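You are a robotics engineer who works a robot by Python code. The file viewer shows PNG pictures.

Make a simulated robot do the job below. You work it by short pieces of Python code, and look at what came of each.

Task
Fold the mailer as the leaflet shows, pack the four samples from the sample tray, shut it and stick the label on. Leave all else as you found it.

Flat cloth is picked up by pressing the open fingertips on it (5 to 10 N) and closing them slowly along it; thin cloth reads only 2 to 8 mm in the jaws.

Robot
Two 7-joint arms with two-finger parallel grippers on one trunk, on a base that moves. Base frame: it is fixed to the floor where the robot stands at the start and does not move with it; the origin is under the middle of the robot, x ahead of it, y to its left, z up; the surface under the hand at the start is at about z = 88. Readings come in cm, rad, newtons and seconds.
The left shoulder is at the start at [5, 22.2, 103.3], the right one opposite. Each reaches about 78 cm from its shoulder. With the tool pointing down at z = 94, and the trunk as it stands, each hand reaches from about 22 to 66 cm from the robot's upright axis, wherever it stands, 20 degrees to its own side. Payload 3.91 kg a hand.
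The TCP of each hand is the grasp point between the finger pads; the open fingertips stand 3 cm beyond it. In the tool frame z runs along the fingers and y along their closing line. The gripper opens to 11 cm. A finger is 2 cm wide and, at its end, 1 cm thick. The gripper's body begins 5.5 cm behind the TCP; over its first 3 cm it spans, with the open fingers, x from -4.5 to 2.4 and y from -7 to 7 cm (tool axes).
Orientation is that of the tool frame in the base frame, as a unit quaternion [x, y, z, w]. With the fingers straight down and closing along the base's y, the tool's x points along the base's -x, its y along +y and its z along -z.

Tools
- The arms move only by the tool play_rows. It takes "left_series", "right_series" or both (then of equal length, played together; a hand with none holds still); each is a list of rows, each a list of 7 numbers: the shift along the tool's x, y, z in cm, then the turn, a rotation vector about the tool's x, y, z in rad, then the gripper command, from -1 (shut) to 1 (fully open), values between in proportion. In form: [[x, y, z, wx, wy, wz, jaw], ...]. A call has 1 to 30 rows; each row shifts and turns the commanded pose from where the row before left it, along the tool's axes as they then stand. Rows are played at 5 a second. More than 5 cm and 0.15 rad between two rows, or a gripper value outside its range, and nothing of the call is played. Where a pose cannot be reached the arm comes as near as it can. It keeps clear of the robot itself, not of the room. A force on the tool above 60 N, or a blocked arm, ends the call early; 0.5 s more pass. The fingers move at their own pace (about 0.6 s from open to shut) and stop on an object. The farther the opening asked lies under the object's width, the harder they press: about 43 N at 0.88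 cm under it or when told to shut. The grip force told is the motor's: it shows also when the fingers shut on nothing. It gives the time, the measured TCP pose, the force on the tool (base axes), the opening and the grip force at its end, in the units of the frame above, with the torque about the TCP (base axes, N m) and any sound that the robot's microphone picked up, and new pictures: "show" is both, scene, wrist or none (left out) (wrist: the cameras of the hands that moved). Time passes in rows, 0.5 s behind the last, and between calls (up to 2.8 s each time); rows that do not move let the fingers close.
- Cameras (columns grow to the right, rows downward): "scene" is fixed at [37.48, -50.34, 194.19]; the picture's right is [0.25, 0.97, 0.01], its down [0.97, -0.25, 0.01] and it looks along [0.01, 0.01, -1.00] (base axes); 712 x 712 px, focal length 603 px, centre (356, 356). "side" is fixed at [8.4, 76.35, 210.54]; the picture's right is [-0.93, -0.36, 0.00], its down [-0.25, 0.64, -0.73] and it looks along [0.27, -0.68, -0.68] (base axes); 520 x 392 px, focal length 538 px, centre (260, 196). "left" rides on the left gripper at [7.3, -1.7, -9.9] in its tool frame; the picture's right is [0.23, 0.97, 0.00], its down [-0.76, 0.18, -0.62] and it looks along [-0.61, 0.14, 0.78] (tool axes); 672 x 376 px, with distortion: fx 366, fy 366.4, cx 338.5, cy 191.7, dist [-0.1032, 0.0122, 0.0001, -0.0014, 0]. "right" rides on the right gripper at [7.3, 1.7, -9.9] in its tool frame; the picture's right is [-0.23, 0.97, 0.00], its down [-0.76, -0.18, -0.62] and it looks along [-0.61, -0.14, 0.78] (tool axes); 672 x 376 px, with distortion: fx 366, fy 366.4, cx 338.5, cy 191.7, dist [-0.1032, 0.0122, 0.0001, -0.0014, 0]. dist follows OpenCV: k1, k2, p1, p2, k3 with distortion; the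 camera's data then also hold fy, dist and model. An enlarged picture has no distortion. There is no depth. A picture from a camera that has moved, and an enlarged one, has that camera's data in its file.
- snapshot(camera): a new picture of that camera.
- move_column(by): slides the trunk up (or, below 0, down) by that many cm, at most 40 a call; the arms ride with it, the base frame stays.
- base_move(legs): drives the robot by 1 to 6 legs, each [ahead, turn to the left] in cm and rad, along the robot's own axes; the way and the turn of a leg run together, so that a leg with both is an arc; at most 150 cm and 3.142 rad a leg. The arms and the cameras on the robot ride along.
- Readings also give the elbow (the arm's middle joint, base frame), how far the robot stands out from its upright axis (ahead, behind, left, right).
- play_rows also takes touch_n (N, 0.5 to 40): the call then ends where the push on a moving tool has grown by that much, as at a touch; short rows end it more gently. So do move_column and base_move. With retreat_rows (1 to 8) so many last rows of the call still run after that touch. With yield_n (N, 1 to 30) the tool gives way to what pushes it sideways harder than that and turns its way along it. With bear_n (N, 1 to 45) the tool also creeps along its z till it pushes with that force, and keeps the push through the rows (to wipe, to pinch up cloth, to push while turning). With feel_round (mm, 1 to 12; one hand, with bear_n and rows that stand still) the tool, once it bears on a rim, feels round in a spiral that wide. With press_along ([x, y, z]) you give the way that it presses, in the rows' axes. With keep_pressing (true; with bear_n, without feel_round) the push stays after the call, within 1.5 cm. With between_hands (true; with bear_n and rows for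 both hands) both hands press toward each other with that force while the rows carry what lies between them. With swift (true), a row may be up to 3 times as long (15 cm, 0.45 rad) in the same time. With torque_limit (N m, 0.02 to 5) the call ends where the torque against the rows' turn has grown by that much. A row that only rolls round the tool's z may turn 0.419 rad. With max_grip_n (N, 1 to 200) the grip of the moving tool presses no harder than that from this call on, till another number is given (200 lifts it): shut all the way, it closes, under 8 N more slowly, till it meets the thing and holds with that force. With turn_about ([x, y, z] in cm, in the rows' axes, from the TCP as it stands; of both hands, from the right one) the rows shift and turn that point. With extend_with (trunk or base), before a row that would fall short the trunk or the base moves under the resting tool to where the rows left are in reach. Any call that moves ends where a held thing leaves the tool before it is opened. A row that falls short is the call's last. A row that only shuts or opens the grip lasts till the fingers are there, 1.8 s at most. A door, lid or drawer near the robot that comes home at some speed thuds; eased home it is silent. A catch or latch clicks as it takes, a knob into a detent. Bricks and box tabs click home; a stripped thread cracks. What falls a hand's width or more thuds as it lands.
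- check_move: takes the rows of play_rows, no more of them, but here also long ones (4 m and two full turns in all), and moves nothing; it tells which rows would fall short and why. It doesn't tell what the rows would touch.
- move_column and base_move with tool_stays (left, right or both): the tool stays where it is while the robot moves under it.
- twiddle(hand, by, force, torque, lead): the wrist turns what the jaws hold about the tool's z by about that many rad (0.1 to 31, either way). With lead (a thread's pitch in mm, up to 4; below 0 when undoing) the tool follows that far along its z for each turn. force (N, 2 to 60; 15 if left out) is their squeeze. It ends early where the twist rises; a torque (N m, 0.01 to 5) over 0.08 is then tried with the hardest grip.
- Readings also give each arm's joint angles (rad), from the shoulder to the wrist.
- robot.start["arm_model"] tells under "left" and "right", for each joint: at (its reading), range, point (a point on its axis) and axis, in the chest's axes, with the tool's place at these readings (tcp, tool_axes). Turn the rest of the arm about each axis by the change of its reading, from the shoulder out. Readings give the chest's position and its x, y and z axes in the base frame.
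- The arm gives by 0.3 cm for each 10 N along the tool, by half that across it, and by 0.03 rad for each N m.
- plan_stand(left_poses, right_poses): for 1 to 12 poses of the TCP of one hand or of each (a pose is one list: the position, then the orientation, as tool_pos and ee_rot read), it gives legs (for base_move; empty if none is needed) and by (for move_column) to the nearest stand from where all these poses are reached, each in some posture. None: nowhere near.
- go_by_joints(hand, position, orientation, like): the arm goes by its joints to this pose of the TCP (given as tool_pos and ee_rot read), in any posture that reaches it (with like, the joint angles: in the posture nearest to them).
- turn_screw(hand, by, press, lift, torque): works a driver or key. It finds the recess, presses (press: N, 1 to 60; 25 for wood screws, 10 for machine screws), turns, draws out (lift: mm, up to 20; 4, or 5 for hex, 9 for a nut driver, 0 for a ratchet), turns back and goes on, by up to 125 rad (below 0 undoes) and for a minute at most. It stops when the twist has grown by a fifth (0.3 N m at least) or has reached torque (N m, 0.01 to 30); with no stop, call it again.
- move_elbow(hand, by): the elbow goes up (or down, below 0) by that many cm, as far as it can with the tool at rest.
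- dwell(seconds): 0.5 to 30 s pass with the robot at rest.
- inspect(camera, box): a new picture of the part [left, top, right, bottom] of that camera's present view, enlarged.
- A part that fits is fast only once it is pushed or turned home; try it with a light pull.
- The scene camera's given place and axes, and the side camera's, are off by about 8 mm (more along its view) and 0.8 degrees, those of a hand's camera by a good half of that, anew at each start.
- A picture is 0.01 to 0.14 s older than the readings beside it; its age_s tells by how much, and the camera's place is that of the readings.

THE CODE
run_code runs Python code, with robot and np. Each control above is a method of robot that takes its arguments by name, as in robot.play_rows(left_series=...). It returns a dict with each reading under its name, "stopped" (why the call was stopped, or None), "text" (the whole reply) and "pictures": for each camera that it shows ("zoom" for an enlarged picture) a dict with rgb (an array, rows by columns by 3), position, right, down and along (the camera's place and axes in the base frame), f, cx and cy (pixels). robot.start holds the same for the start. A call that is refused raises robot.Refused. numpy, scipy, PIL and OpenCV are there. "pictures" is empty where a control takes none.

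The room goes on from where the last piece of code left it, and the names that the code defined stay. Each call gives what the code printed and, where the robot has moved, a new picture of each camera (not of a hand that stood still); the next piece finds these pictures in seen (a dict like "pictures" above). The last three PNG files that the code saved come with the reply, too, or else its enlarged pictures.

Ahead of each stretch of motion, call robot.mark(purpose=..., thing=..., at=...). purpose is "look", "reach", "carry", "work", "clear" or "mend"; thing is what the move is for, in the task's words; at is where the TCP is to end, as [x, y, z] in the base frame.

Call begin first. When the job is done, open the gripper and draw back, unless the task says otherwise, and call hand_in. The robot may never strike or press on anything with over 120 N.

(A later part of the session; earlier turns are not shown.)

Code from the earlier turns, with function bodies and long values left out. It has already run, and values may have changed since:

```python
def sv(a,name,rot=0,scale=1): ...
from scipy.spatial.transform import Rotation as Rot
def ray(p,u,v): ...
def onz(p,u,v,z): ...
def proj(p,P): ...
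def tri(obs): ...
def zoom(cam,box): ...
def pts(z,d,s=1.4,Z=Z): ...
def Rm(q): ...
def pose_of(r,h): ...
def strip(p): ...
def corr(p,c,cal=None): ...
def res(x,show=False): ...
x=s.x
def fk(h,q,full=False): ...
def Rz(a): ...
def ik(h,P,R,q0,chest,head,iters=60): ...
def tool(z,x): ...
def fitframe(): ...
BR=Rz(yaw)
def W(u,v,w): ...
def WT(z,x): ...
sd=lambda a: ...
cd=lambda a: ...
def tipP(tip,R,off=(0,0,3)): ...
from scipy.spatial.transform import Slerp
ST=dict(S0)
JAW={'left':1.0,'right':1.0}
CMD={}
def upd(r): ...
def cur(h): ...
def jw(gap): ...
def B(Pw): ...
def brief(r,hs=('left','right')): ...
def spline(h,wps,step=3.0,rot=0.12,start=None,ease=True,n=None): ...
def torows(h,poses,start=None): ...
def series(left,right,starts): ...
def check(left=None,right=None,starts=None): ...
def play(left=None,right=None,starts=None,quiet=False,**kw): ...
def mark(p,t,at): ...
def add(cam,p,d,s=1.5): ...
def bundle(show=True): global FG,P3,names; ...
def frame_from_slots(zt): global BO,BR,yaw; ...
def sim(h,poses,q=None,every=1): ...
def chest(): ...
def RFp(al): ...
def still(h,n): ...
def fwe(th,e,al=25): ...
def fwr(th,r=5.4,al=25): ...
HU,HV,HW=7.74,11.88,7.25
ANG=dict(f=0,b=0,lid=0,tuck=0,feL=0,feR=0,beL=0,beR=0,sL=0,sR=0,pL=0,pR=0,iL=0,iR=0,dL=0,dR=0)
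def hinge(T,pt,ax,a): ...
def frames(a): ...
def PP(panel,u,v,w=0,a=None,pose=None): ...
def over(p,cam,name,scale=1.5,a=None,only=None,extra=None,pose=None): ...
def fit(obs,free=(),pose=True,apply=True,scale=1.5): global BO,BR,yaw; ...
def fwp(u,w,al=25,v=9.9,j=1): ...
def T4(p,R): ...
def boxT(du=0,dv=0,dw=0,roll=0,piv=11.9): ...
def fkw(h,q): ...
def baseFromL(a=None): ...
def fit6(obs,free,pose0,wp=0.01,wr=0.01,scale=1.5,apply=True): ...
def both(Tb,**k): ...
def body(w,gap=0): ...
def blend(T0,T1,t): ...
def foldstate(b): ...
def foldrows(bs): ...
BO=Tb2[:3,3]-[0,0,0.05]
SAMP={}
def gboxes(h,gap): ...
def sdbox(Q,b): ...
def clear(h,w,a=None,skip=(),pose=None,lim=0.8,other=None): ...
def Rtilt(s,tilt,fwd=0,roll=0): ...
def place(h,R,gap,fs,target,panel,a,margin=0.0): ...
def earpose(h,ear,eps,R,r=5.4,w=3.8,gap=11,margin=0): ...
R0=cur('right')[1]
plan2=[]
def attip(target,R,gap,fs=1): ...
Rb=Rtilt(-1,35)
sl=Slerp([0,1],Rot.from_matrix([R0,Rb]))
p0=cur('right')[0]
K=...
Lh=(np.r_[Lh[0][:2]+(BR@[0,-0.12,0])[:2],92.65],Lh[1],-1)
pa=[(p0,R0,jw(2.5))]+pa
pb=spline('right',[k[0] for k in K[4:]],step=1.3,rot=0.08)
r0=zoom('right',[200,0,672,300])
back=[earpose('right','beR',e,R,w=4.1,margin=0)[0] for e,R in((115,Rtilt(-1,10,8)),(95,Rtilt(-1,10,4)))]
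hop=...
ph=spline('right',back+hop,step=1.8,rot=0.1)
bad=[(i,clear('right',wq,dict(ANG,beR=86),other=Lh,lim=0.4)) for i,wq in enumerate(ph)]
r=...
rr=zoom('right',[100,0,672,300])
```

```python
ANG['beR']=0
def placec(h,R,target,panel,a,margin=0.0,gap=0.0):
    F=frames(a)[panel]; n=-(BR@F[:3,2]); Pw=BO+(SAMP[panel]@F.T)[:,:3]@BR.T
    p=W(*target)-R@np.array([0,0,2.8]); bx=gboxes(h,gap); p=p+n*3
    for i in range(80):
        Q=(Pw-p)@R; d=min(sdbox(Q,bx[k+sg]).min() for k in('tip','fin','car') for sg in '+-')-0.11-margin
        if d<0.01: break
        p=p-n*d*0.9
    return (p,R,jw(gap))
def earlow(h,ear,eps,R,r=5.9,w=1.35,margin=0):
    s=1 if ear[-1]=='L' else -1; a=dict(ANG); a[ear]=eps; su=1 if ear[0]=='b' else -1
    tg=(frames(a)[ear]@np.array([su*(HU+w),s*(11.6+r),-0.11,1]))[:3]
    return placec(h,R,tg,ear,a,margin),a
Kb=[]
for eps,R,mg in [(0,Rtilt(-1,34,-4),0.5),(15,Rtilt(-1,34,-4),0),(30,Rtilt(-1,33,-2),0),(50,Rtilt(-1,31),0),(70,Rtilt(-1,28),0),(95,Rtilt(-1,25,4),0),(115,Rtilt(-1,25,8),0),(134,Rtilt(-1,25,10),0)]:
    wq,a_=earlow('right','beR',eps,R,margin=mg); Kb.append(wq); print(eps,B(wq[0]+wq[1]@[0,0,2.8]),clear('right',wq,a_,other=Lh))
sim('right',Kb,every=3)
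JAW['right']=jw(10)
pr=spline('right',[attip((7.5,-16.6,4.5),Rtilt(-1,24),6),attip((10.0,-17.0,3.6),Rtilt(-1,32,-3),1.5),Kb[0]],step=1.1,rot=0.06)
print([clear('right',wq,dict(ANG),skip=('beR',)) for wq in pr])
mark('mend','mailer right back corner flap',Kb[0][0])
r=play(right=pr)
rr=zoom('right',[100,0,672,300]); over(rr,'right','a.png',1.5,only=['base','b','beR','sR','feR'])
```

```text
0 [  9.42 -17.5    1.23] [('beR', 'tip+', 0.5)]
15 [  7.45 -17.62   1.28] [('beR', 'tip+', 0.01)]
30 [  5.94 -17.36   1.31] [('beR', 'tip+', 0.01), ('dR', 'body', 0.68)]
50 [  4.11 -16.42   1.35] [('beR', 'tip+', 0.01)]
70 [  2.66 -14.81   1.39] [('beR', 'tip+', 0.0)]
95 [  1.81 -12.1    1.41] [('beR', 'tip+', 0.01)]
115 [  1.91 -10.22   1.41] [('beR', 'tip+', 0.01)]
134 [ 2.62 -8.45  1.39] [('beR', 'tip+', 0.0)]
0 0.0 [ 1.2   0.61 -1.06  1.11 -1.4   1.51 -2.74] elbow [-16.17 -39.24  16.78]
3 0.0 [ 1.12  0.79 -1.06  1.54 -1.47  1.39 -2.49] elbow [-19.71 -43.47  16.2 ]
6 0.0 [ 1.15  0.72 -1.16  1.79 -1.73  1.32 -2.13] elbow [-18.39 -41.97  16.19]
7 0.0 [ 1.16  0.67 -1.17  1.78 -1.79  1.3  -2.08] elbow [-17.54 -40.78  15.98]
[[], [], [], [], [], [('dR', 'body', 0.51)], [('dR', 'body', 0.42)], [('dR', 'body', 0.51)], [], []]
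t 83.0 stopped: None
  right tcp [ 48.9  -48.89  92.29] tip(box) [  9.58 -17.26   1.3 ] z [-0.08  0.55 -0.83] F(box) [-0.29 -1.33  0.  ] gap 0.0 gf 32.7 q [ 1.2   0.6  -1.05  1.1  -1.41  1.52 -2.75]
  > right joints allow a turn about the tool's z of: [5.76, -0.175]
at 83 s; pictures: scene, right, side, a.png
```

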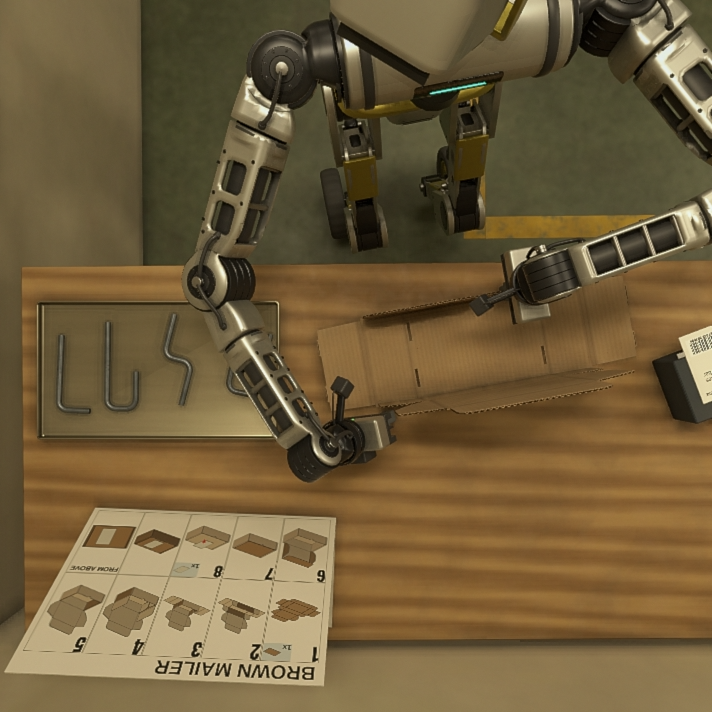

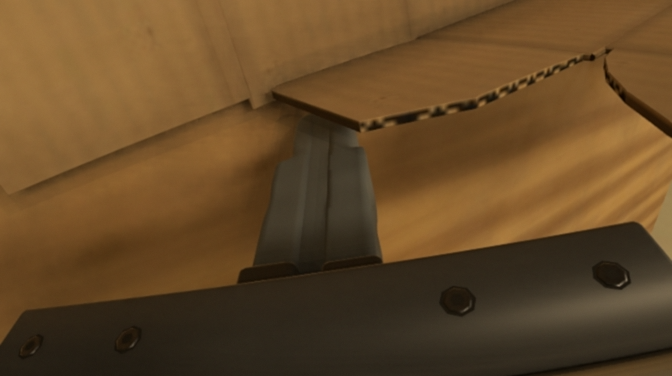

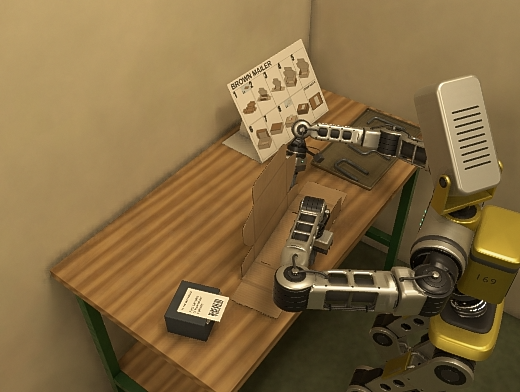

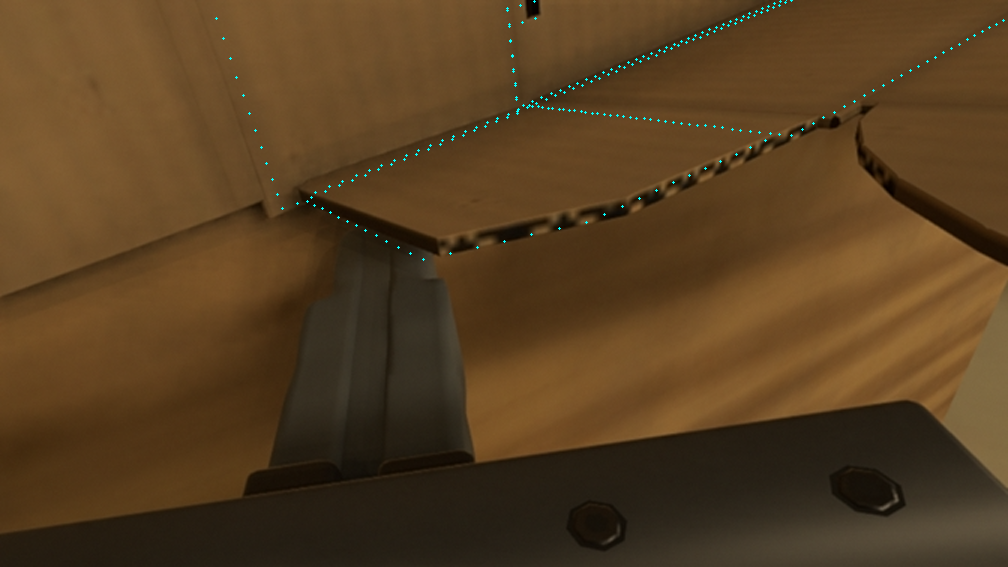

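```python
ANG['b']=90
Kb=[earlow('right','beR',eps,R)[0] for eps,R in [(0,Rtilt(-1,35,-4)),(15,Rtilt(-1,36,-2)),(30,Rtilt(-1,36,0)),(50,Rtilt(-1,33,2)),(70,Rtilt(-1,28,4)),(95,Rtilt(-1,25,6)),(115,Rtilt(-1,25,8)),(134,Rtilt(-1,25,10))]]
mark('work','mailer right back corner flap',Kb[-1][0])
r=play(right=spline('right',Kb,step=1.0,rot=0.08),touch_n=9)
rr=zoom('right',[100,0,672,300]); over(rr,'right','a.png',1.5,a=dict(ANG,beR=134),only=['base','b','beR','sR','feR'])
```

```text
t 85.0 stopped: stopped in row 6 (right hand): the force on the tool changed by as much as was asked; the commanded pose now lies on the row's line, as far along as the tool got
  right tcp [ 46.23 -49.23  91.86] tip(box) [  7.15 -17.74   0.92] z [-0.01  0.58 -0.81] F(box) [ 2.38 -0.8  -0.1 ] gap 0.0 gf 32.9 q [ 1.11  0.73 -1.01  1.33 -1.41  1.42 -2.66]
  > right joints allow a turn about the tool's z of: [5.76, -0.349]
  > stopped in row 6 (right hand): the force on the tool changed by as much as was asked; the commanded pose now lies on the row's line, as far along as the tool got
at 85 s; pictures: scene, right, left, side, a.png
```

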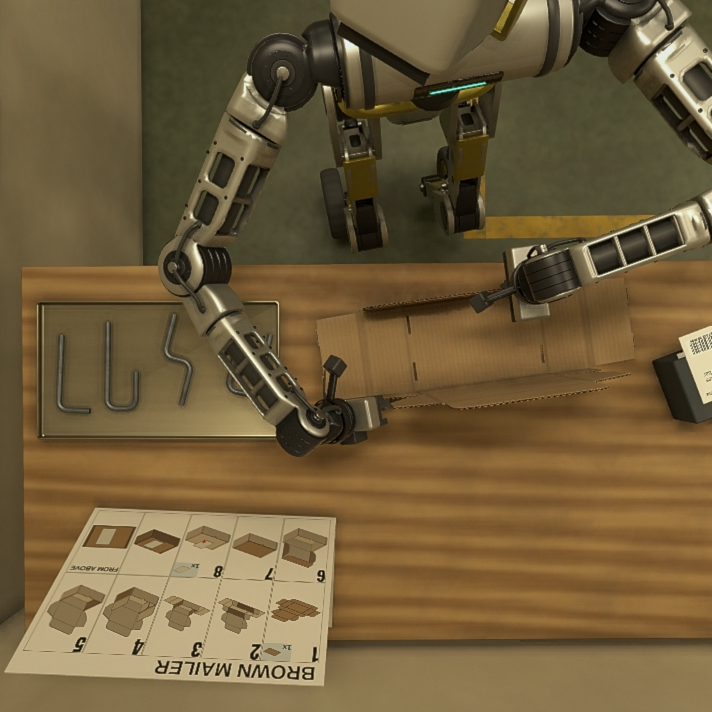

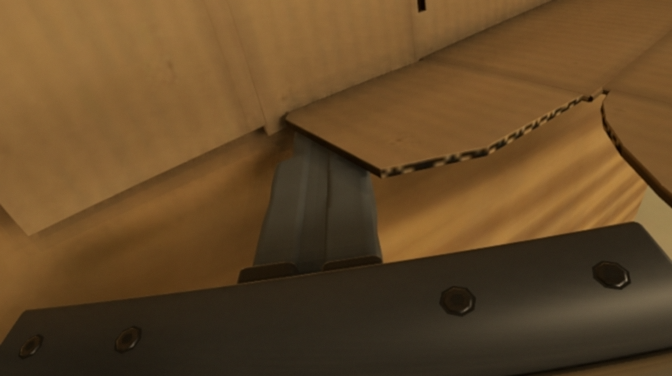

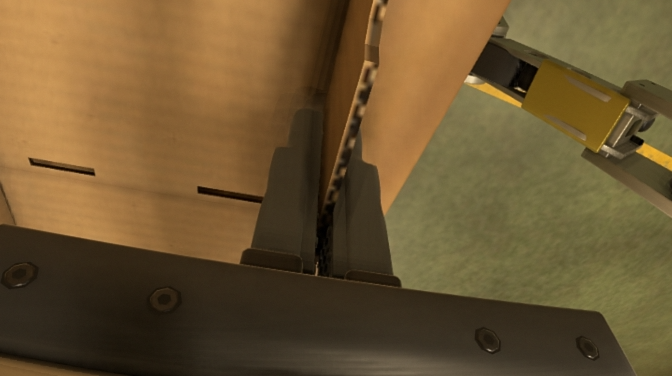

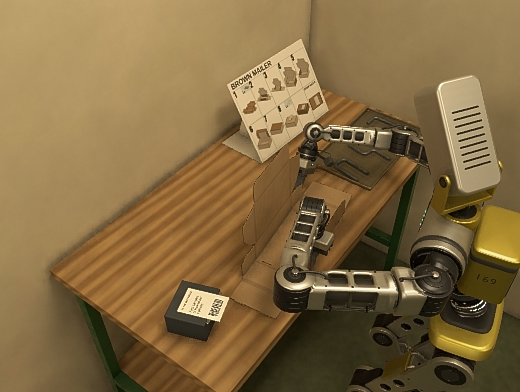

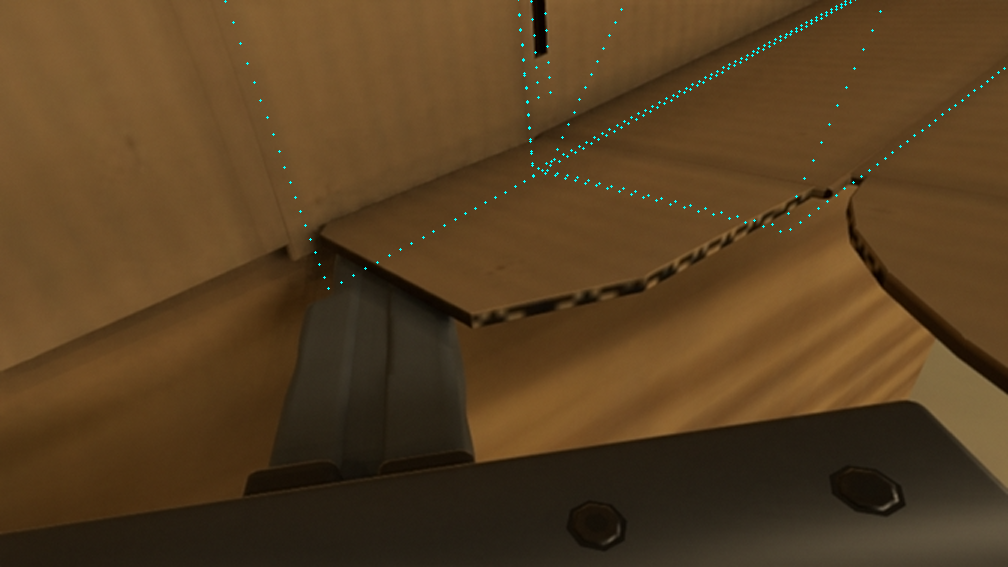

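```python
r=upd(robot.dwell(seconds=1.0)); brief(r); print(r['left_ft_torque'],r['right_ft_torque'])
r1=zoom('right',[240,30,460,190]); sv(r1['rgb'],'a.png',0,1.5)
s=zoom('side',[225,240,295,310]); sv(s['rgb'],'b.png',0,1.8)
c=zoom('scene',[300,200,660,560]); over(c,'scene','c.png',1.4)
```

```text
t 86.0 stopped: None
  left tcp [ 33.14 -22.36  92.83] tip(box) [-8.25  6.07  1.33] z [-0.03 -0.03 -1.  ] F(box) [-2.25  1.61  1.2 ] gap 0.22 gf 42.8 q [ 1.65  0.55 -1.72  1.96 -1.52  1.42 -0.21]
  right tcp [ 46.23 -49.24  91.86] tip(box) [  7.13 -17.73   0.94] z [-0.02  0.59 -0.81] F(box) [ 1.77 -1.86 -0.6 ] gap 0.0 gf 33.1 q [ 1.11  0.73 -1.01  1.32 -1.4   1.43 -2.67]
[0.19, 0.01, -0.27] [-0.06, -0.07, -0.06]
at 86 s; pictures: scene, side, a.png, b.png, c.png
```

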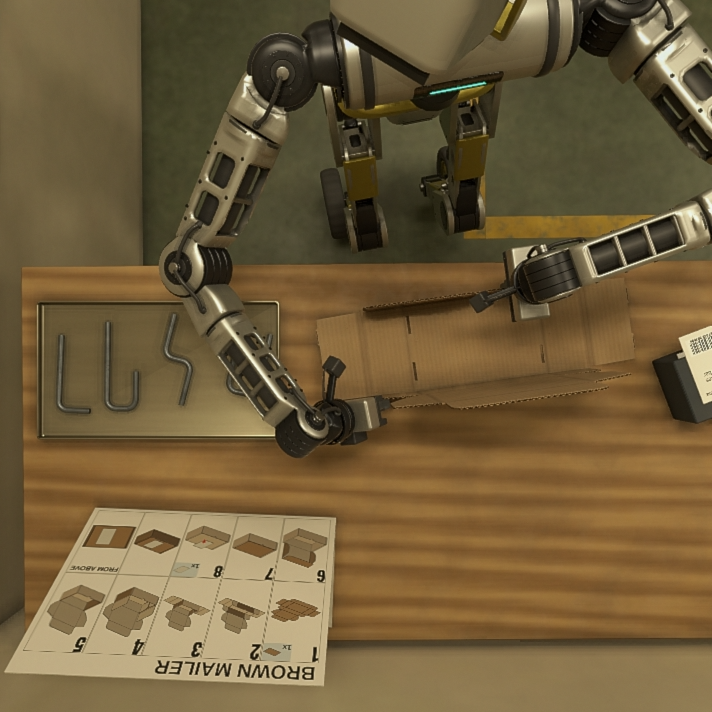

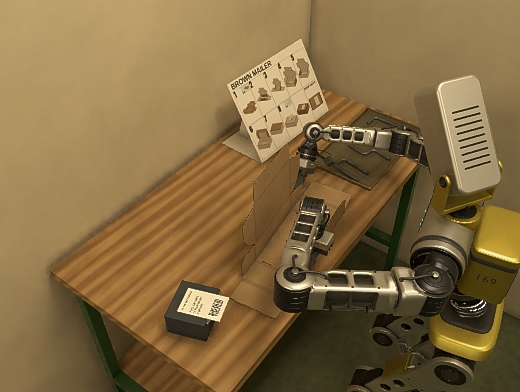

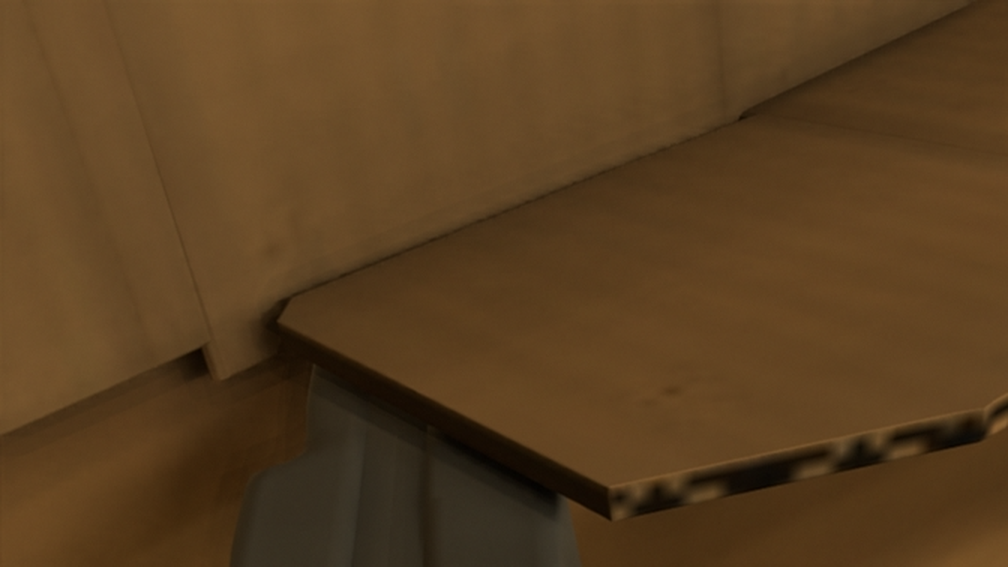

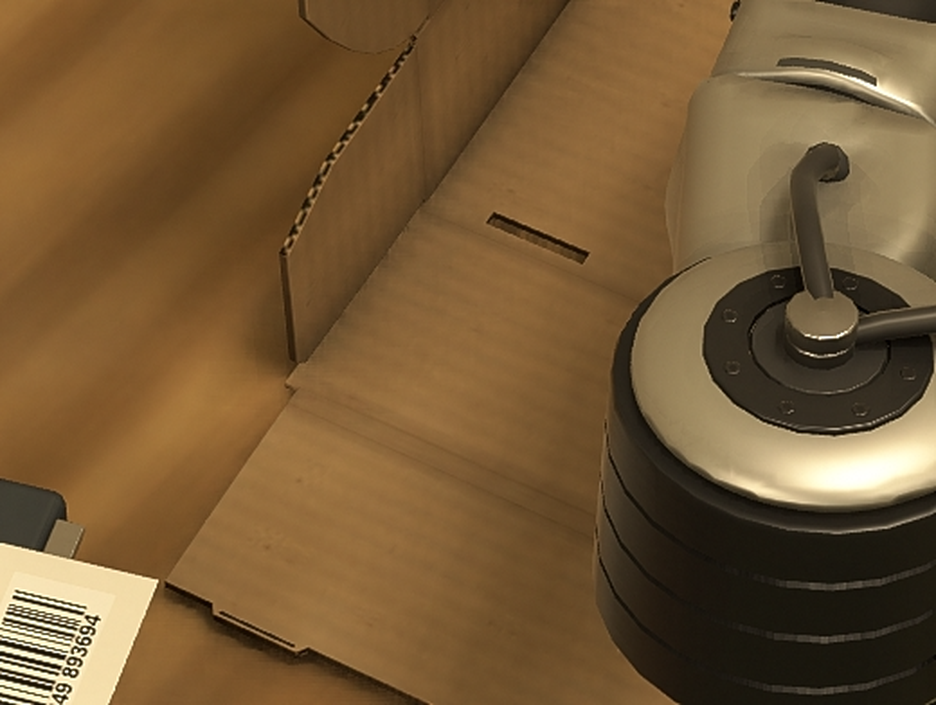

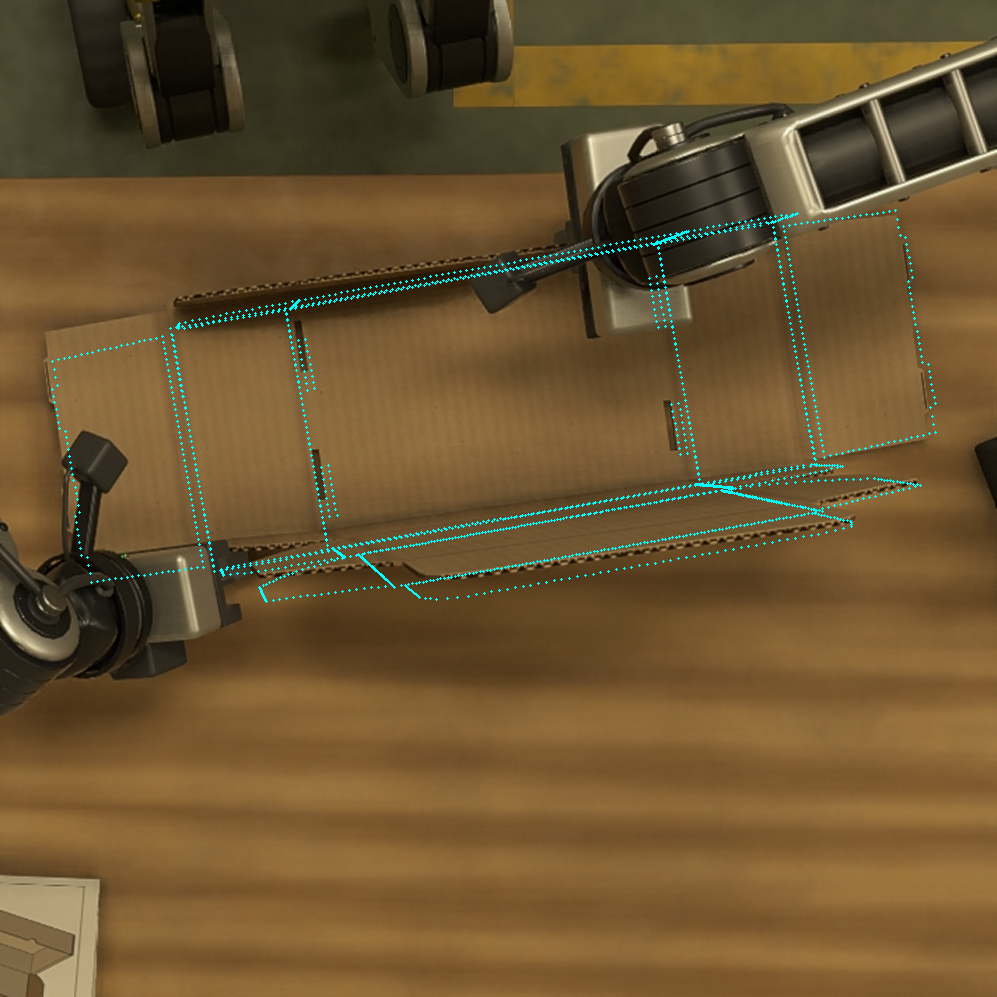

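```python
l1=zoom('left',[0,0,672,376]); sv(l1['rgb'],'b.png',0,1.5)
r2=zoom('right',[0,0,672,376]); sv(r2['rgb'],'c.png',0,1.5)
obs=[('scene',c,*o,1.4) for o in [('iL',7.08,26.93,928,437),('iL',-7.08,26.93,896,212),('iR',-7.08,-26.93,46,333),('dL',27.02,17.08,914,482),('base',5.64,-11.43,319,499),('base',-5.64,-11.43,294,322),('base',5.64,11.43,679,450),('base',2.46,10.97,664,402),('dR',27.02,-17.08,258,573)]]
obs+=[('right',r1,*o) for o in [('sR',7.79,-19.22,220,378),('pR',7.38,-19.22,208,342),('beR',7.98,-18.37,290,297),('beR',8.36,-18.76,278,321),('beR',13.15,-18.76,610,486),('beR',7.98,-11.6,742,117)]]
obs+=[('right',rr,*o) for o in [('base',5.64,-11.43,535,57),('b',15.03,-11.6,826,190),('beR',14.43,-16.3,645,283)]]
obs+=[('side',s,*o,1.8) for o in [('iL',7.08,26.93,165,583),('sL',7.79,19.22,286,384),('beL',13.15,18.76,288,254),('base',5.64,10.97,495,212),('base',2.46,11.43,582,264)]]
ANG['beR']=3
ps=fit6(obs,['b','lid','sL','sR','beR','beL'],(BO,BR),wp=0.01,wr=0.01)
over(r1,'right','a.png',1.5,pose=ps,only=['base','b','beR','sR','pR','iR'])
print(np.linalg.inv(T4(*ps))@T4(*cur('left')))
```

```text
shift [-0.78 -0.36  0.35 -1.29  0.06 -2.2 ] {'b': 89.5, 'lid': -0.7, 'sL': 2.2, 'sR': -3.2, 'beR': 3.9, 'beL': -0.8} rms 0.08 max 0.21
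[[ 0.   -1.   -0.02 -7.64]
 [-1.   -0.   -0.01  6.13]
 [ 0.01  0.02 -1.    4.11]
 [ 0.    0.    0.    1.  ]]
at 86 s; pictures: b.png, c.png, a.png
```

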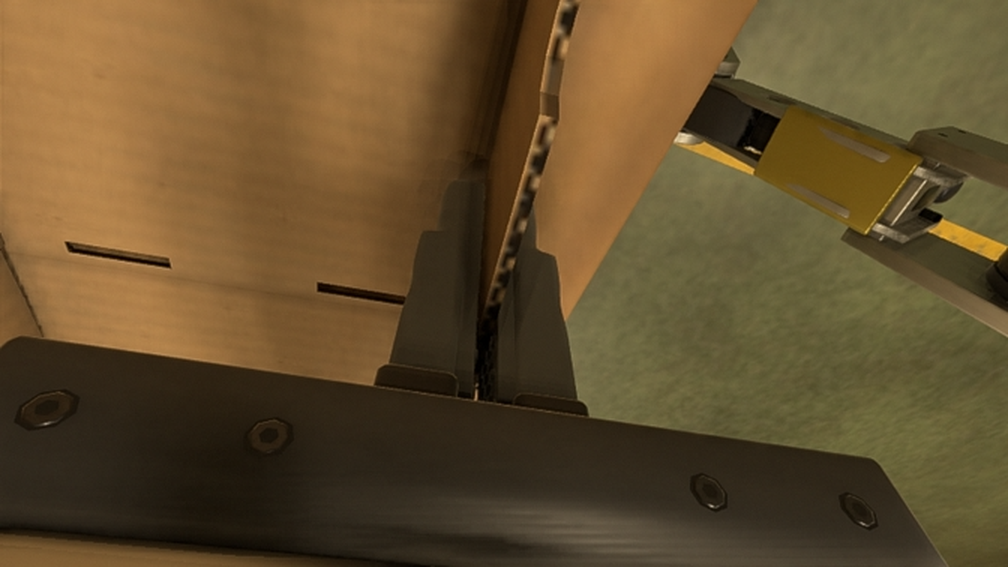

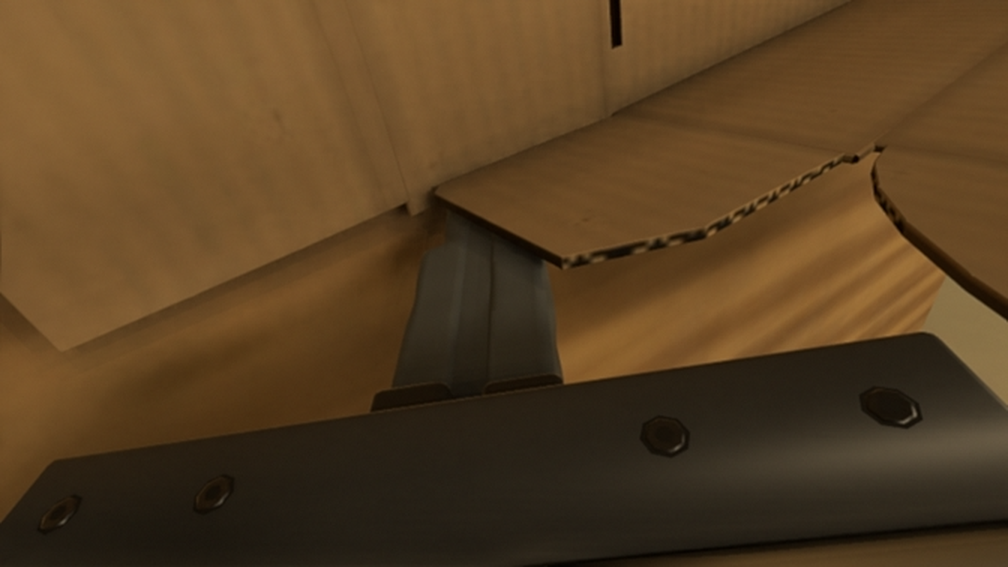

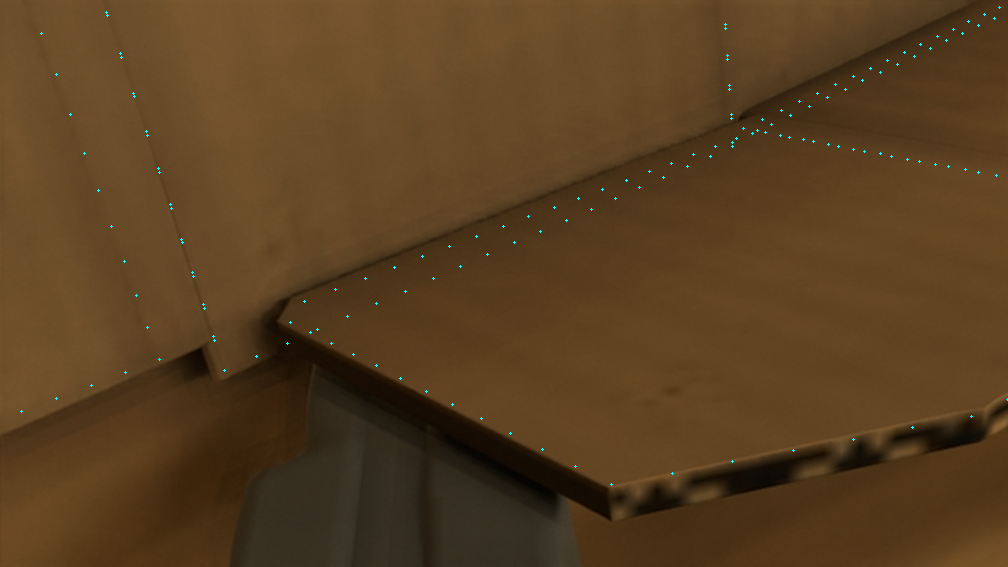

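```python
ANG.update(sR=0,sL=2,beL=0)
fit(obs,free=['b','lid','beR'])
print(B(cur('left')[0]),BR.T@cur('left')[1])
def Lhold(f,dz=0):
    p,R=cur('left'); zb=BR.T@R[:,2]; fnow=90-np.degrees(np.arctan2(zb[0],-zb[2]))
    M=T4(BO,BR)@hinge(np.eye(4),(B(p)[0]+4.3*zb[0],0,0),(0,1,0),f-fnow)@np.linalg.inv(T4(BO,BR))@T4(p,R)
    return (M[:3,3]+[0,0,dz],M[:3,:3],-1)
Lh=Lhold(88,-0.15); print(B(Lh[0]),BR.T@Lh[1][:,2])
ANG.update(f=88)
el=38
GE=T4([HU+5.6,-11.6-5.7,-0.11],tool([-sd(el),cd(el),0],[1,0,0]))
def eargrip(ear,G,gap,**k):
    a=dict(ANG,**k); M=T4(BO,BR)@frames(a)[ear]@G; return (M[:3,3],M[:3,:3],jw(gap)),a
for b,e in ((90,0),(85,10),(84,30),(85,50),(86,62)):
    wq,a_=eargrip('beR',GE,0.2,b=b,beR=e); print(b,e,clear('right',wq,a_,other=Lh,skip=('beR',)))
Rg=eargrip('beR',GE,3,b=90,beR=1)[0]
R0=cur('right')[1]; sl=Slerp([0,1],Rot.from_matrix([R0,Rg[1]]))
wp=[(cur('right')[0]+BR@[1.6,-2.0,2.2],sl(0.1).as_matrix(),-1),(Rg[0]-5.2*Rg[1][:,2]+BR@[1,0,-1],sl(0.65).as_matrix(),jw(2)),(Rg[0]-3.8*Rg[1][:,2]+BR@[0,0,-0.3],sl(0.95).as_matrix(),jw(3.5)),Rg]
pr=spline('right',wp,step=1.4,rot=0.13)
print(len(pr),[(i,x) for i,wq in enumerate(pr) if (x:=clear('right',wq,dict(ANG,b=90,beR=1),lim=0.5))])
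q=sim('right',wp+[eargrip('beR',GE,0.2,b=b,beR=e)[0] for b,e in((84,30),(86,62))])
```

```text
shift [-0.75 -0.1  -1.95] {'b': 89.4, 'lid': -0.6, 'beR': 2.3} res [ 0.29 -0.06  0.28  0.01  0.19  0.11 -0.18 -0.03  0.11  0.04  0.09  0.03  0.11 -0.11  0.14 -0.18 -0.28  0.1   0.12 -0.17  0.13 -0.14  0.05  0.07  0.02  0.04
 -0.4  -0.03 -0.1   0.12 -0.28  0.04 -0.93  0.   -0.78 -0.19 -0.01  0.08 -0.03  0.01  0.03  0.13 -0.09  0.22 -0.03  0.19]
[-7.65  6.07  4.33] [[-0.   -1.   -0.03]
 [-1.    0.   -0.03]
 [ 0.03  0.03 -1.  ]]
[-7.91  6.07  4.18] [ 0.03 -0.03 -1.  ]
90 0 []
85 10 []
84 30 []
85 50 []
86 62 []
21 [(0, [('beR', 'tip+', 0.07)])]
0 0.0 [ 1.17  0.71 -0.99  1.19 -1.35  1.51 -2.59] elbow [-15.79 -42.16  16.83]
1 0.0 [ 1.13  0.79 -0.96  1.26 -1.17  1.46 -1.74] elbow [-17.5  -44.19  16.73]
2 0.0 [ 1.07  0.86 -0.97  1.38 -1.11  1.32 -1.25] elbow [-19.1  -45.62  16.24]
3 0.0 [ 1.05  0.81 -1.    1.4  -1.14  1.23 -1.15] elbow [-18.59 -44.62  15.17]
4 0.0 [ 1.04  1.01 -1.12  1.83 -1.49  0.83 -0.34] elbow [-22.35 -48.57  17.02]
5 0.0 [ 1.    0.95 -1.17  2.19 -2.45  1.05  0.85] elbow [-21.43 -47.35  15.6 ]
at 86 s; pictures: none, as the robot has not moved
```

```python
mark('mend','mailer right back corner flap',Rg[0])
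pr=spline('right',wp[:3],step=1.4,rot=0.13)
r=play(right=pr,left=[(*cur('left'),-1)]*3+spline('left',[Lh],n=6))
print(r['left_ft_torque'])
r2=zoom('right',[0,0,672,376]); over(r2,'right','a.png',1.5,a=dict(ANG,beR=0))
c=zoom('scene',[300,200,660,560]); over(c,'scene','c.png',1.4)
```

```text
t 89.7 stopped: None
  left tcp [ 33.07 -22.56  92.84] tip(box) [-7.57  5.79  1.34] z [ 0.04 -0.02 -1.  ] F(box) [-1.31 -0.86  3.3 ] gap 0.22 gf 43.0 q [ 1.66  0.55 -1.73  2.02 -1.59  1.41 -0.14]
  right tcp [ 45.21 -50.2   95.99] tip(box) [  7.67 -17.78   5.62] z [ 0.    0.78 -0.62] F(box) [ 0.1  -0.79  0.7 ] gap 3.5 gf 0.0 q [ 1.07  0.86 -0.97  1.38 -1.11  1.32 -1.24]
  > left joints allow a turn about the tool's z of: [2.793, -3.142]
  > right joints allow a turn about the tool's z of: [4.887, -1.745]
[0.24, 0.01, 0.0]
at 90 s; pictures: scene, right, left, side, a.png, c.png
```

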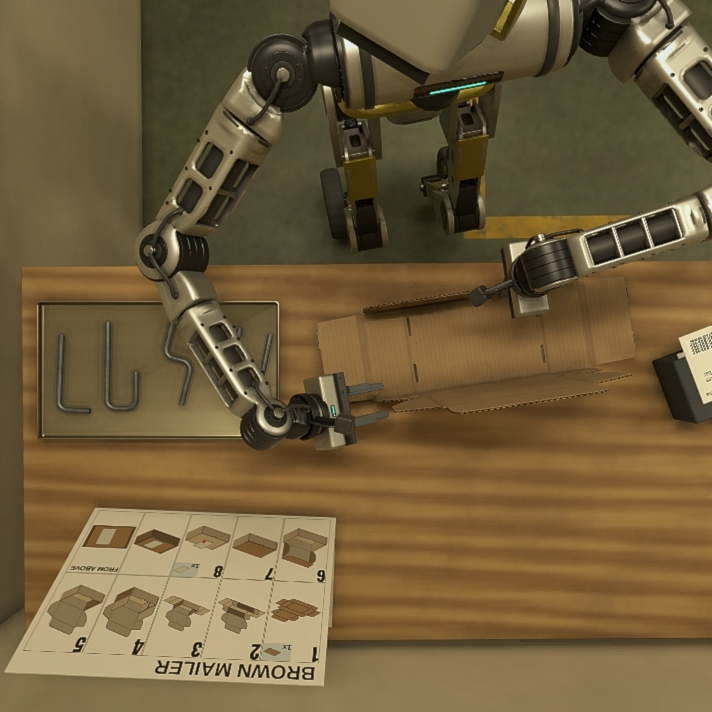

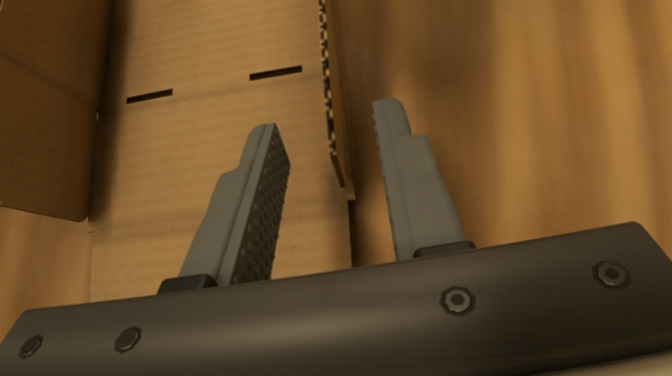

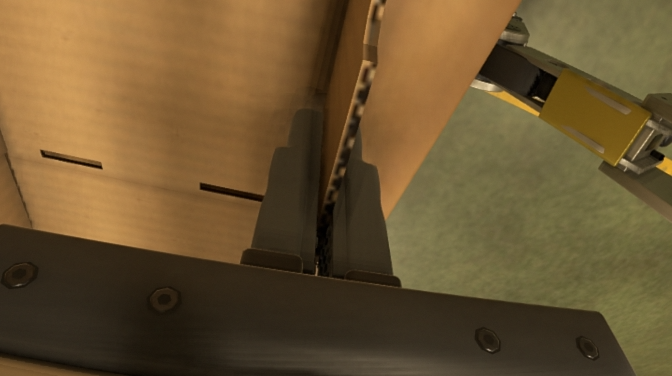

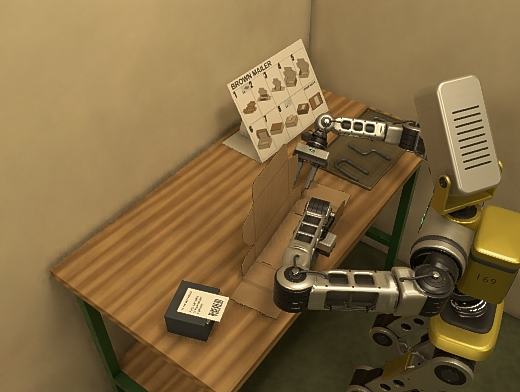

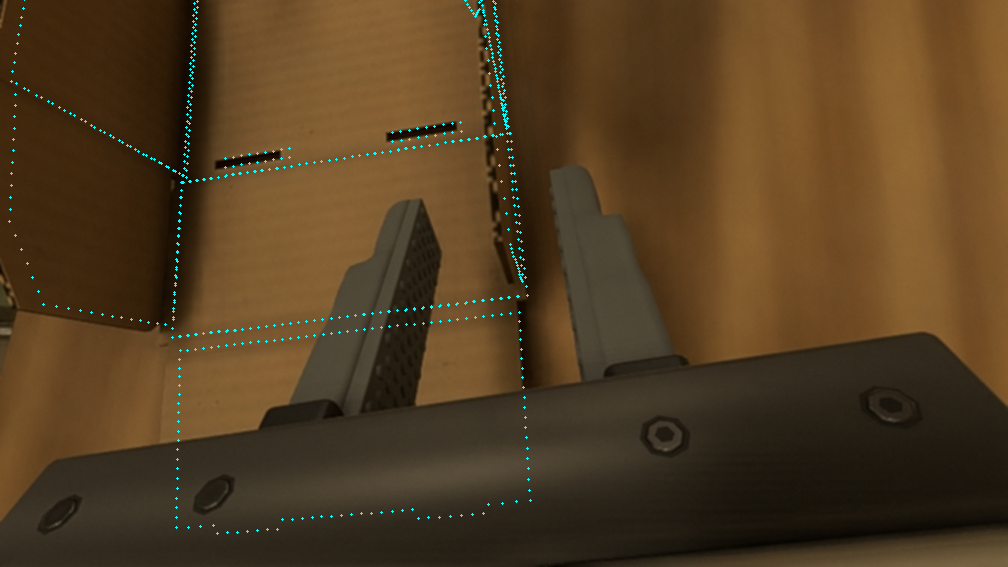

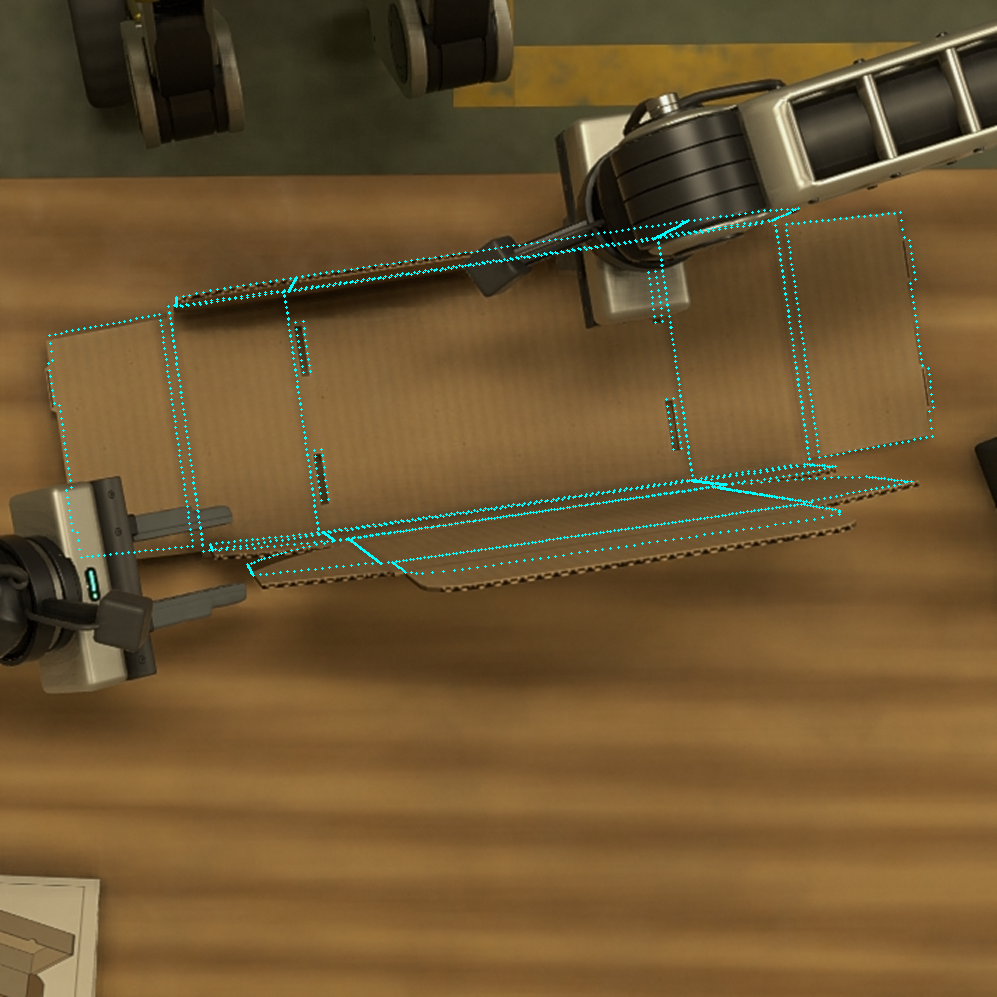

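```python
Rg=eargrip('beR',GE,3,b=89,beR=2)[0]
mark('reach','mailer right back corner flap',Rg[0])
r=play(right=spline('right',[Rg],step=1.2),quiet=True)
r=upd(robot.play_rows(right_series=[[0,0,0,0,0,0,-1]]*1)); JAW['right']=-1; brief(r,['right']); print(r['right_ft_torque'])
tw=[eargrip('beR',GE,0,b=b,beR=e)[0] for b,e in ((87,3),(85.5,6),(85,10),(85,14),(85,19),(85,24))]
mark('work','mailer right back corner flap',eargrip('beR',GE,0,b=86,beR=62)[0][0])
r=play(right=tw,starts={'right':Rg[:2]},touch_n=12)
r=upd(robot.dwell(seconds=0.5)); brief(r); print(r['left_ft_torque'],r['right_ft_torque'])
```

```text
t 91.7 stopped: None
  right tcp [ 45.53 -47.52  94.  ] tip(box) [  7.72 -15.07   3.65] z [ 0.02  0.79 -0.62] F(box) [ 0.84 -1.11 -0.1 ] gap 0.18 gf 43.3 q [ 1.04  0.82 -1.    1.41 -1.14  1.23 -1.12]
  > right joints allow a turn about the tool's z of: [4.712, -1.92]
[-0.05, -0.04, -0.1]
t 93.4 stopped: None
  right tcp [ 43.68 -46.74  94.18] tip(box) [  6.55 -14.72   3.76] z [ 0.27  0.72 -0.64] F(box) [ 2.06 -2.07 -0.9 ] gap 0.18 gf 43.3 q [ 1.    0.99 -1.06  1.76 -1.39  0.89 -0.54]
  > right joints allow a turn about the tool's z of: [3.665, -2.443]
t 93.9 stopped: None
  left tcp [ 33.04 -22.51  92.85] tip(box) [-7.62  5.83  1.35] z [ 0.04 -0.02 -1.  ] F(box) [-1.77  0.49  3.5 ] gap 0.22 gf 43.5 q [ 1.66  0.55 -1.73  2.02 -1.59  1.41 -0.15]
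  right tcp [ 43.67 -46.74  94.2 ] tip(box) [  6.54 -14.73   3.77] z [ 0.27  0.72 -0.64] F(box) [ 1.17 -1.37 -1.  ] gap 0.18 gf 42.7 q [ 1.    0.99 -1.06  1.76 -1.39  0.89 -0.54]
[0.2, 0.02, -0.08] [-0.05, -0.06, -0.06]
at 94 s; pictures: scene, right, side
```

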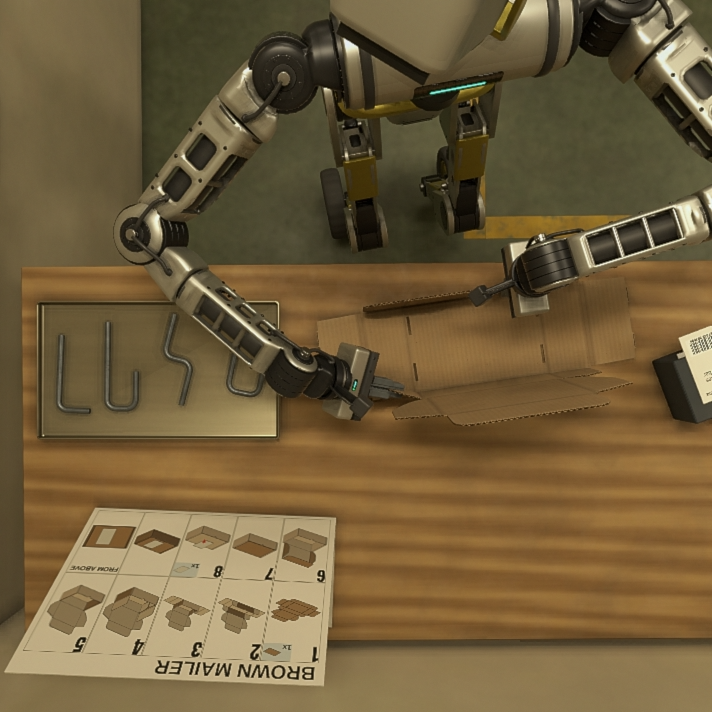

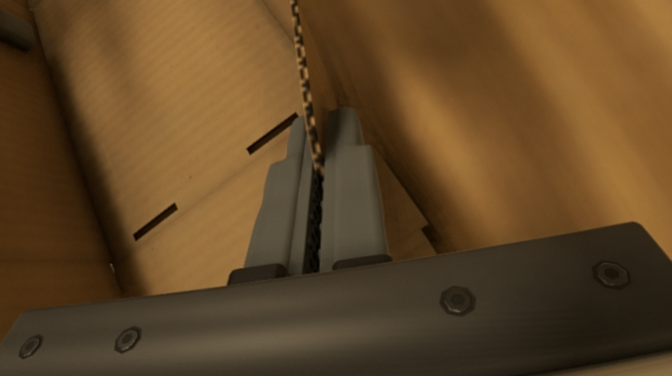

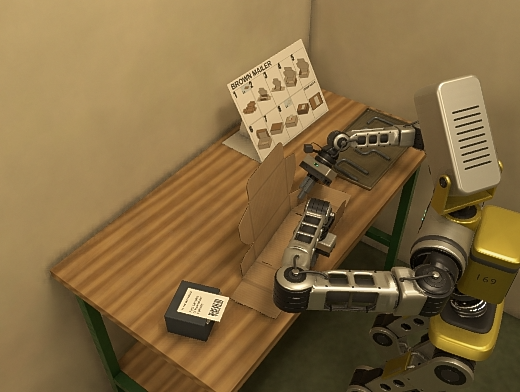

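```python
tw2=[eargrip('beR',GE,0,b=b,beR=e)[0] for b,e in ((85,30),(85,37),(85,44),(85.5,50),(86,56))]
R62=tw2[-1][1]; ANG['b']=89
Rend=WT([0.45,0.40,-0.8],[0.7,0.7,0]); sl=Slerp([0,1],Rot.from_matrix([R62,Rend]))
Kp=[]
for eps,t,g,rr_ in ((66,0.1,2.5,4.0),(80,0.4,4.5,4.7),(97,0.7,5,5.0),(116,0.9,5,5.1),(134,1,5,5.1)):
    wq,a_=earpose('right','beR',eps,sl(t).as_matrix(),r=rr_,w=3.4,gap=g); Kp.append(wq); print(eps,B(wq[0]+wq[1]@[0,g/2+.5,2.8]),clear('right',wq,a_,other=Lh))
q=sim('right',tw2[-1:]+Kp)
# front flap: vertical grip, camera inward
GF=T4([-HU-6.6,-11.6-4.0,-0.11],tool([cd(12),sd(12),0],[0,1,0]))
for e in (0,30,60):
    wq,a_=eargrip('feR',GF,0.2,feR=e,beR=87); print(e,clear('right',wq,a_,other=Lh,skip=('feR',))); q=sim('right',[wq],q=q)
```

```text
66 [  4.44 -13.89   3.38] [('beR', 'tip+', 0.0)]
80 [  3.32 -13.27   3.4 ] [('f', 'body', 0.35), ('feR', 'bump', 0.41), ('beR', 'tip+', 0.01)]
97 [  2.72 -11.91   3.41] [('f', 'body', 0.57), ('feR', 'bump', 0.2), ('beR', 'tip+', 0.0)]
116 [  2.79 -10.25   3.41] [('feR', 'bump', 0.5), ('beR', 'tip+', 0.0)]
134 [ 3.52 -8.69  3.39] [('beR', 'tip+', 0.0), ('o_cam', 'body', 2.18)]
0 0.0 [ 0.99  0.99 -1.15  2.15 -2.33  0.94  0.68] elbow [-22.36 -48.19  16.  ]
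1 0.0 [ 0.98  0.97 -1.16  2.2  -2.36  0.98  0.71] elbow [-22.13 -47.87  15.61]
2 0.0 [ 1.02  0.93 -1.19  2.23 -2.32  1.07  0.67] elbow [-21.04 -47.1   15.74]
3 0.0 [ 1.07  0.87 -1.21  2.22 -2.26  1.15  0.63] elbow [-19.47 -45.79  15.85]
4 0.0 [ 1.11  0.8  -1.23  2.18 -2.23  1.21  0.6 ] elbow [-17.86 -44.17  15.84]
5 0.0 [ 1.13  0.73 -1.24  2.12 -2.21  1.23  0.58] elbow [-16.5  -42.55  15.79]
0 []
0 0.0 [ 1.33  0.91 -1.3   2.18 -1.62  1.51 -0.28] elbow [-18.4  -46.39  20.86]
30 []
0 0.0 [ 1.36  0.82 -1.31  2.01 -1.53  1.58 -0.88] elbow [-16.53 -44.46  20.95]
60 []
0 0.0 [ 1.39  0.69 -1.34  1.86 -1.5   1.68 -1.4 ] elbow [-14.11 -41.34  21.13]
at 94 s; pictures: none, as the robot has not moved
```

```python
Rend=WT([0.33,0.42,-0.85],[0.6,0.8,0]); sl=Slerp([0,1],Rot.from_matrix([R62,Rend]))
Kp=[];E_=[]
for eps,t,g,rr_ in ((60,0.2,2.0,3.8),(72,0.65,4,4.3),(92,1,4.5,4.8),(114,1,4.5,5.0),(134,1,4.5,5.0)):
    wq,a_=earpose('right','beR',eps,sl(t).as_matrix(),r=rr_,w=3.8,gap=g); Kp.append(wq); print(eps,B(wq[0]+wq[1]@[0,g/2+.5,2.8]),clear('right',wq,a_,other=Lh,lim=1.2))
r=play(right=tw2,starts=CMD.copy(),touch_n=12)
if not r['stopped']:
    mark('work','mailer right back corner flap',Kp[-1][0])
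    r=play(right=[(*CMD['right'],jw(1.5))]+spline('right',Kp,step=1.0,rot=0.09,start=CMD['right']),starts=CMD.copy(),touch_n=9)
r2=zoom('right',[100,0,672,300]); over(r2,'right','a.png',1.5,a=dict(ANG,beR=134),only=['base','b','beR','sR'])
```

```text
60 [  4.87 -14.12   3.77] [('beR', 'tip+', 0.0)]
72 [  4.01 -13.84   3.79] [('beR', 'tip+', 0.0)]
92 [  2.97 -12.52   3.8 ] [('beR', 'tip+', 0.01)]
114 [  2.82 -10.5    3.81] [('beR', 'tip+', 0.0)]
134 [ 3.53 -8.84  3.79] [('beR', 'tip+', 0.0)]
t 95.6 stopped: None
  right tcp [ 41.44 -44.36  94.35] tip(box) [  5.07 -13.49   3.87] z [ 0.61  0.43 -0.66] F(box) [ 1.38 -2.25 -0.5 ] gap 0.18 gf 42.6 q [ 1.    0.99 -1.15  2.16 -2.33  0.95  0.69]
  > right joints allow a turn about the tool's z of: [3.316, -4.712]
t 99.9 stopped: None
  right tcp [ 39.31 -37.7   94.67] tip(box) [ 1.3  -7.18  3.63] z [ 0.33  0.42 -0.85] F(box) [-1.29 -0.96  0.  ] gap 4.55 gf 0.2 q [ 1.2   0.74 -1.23  2.04 -1.98  1.24  0.36]
  > right joints allow a turn about the tool's z of: [3.316, -3.491]
at 100 s; pictures: scene, right, side, a.png
```

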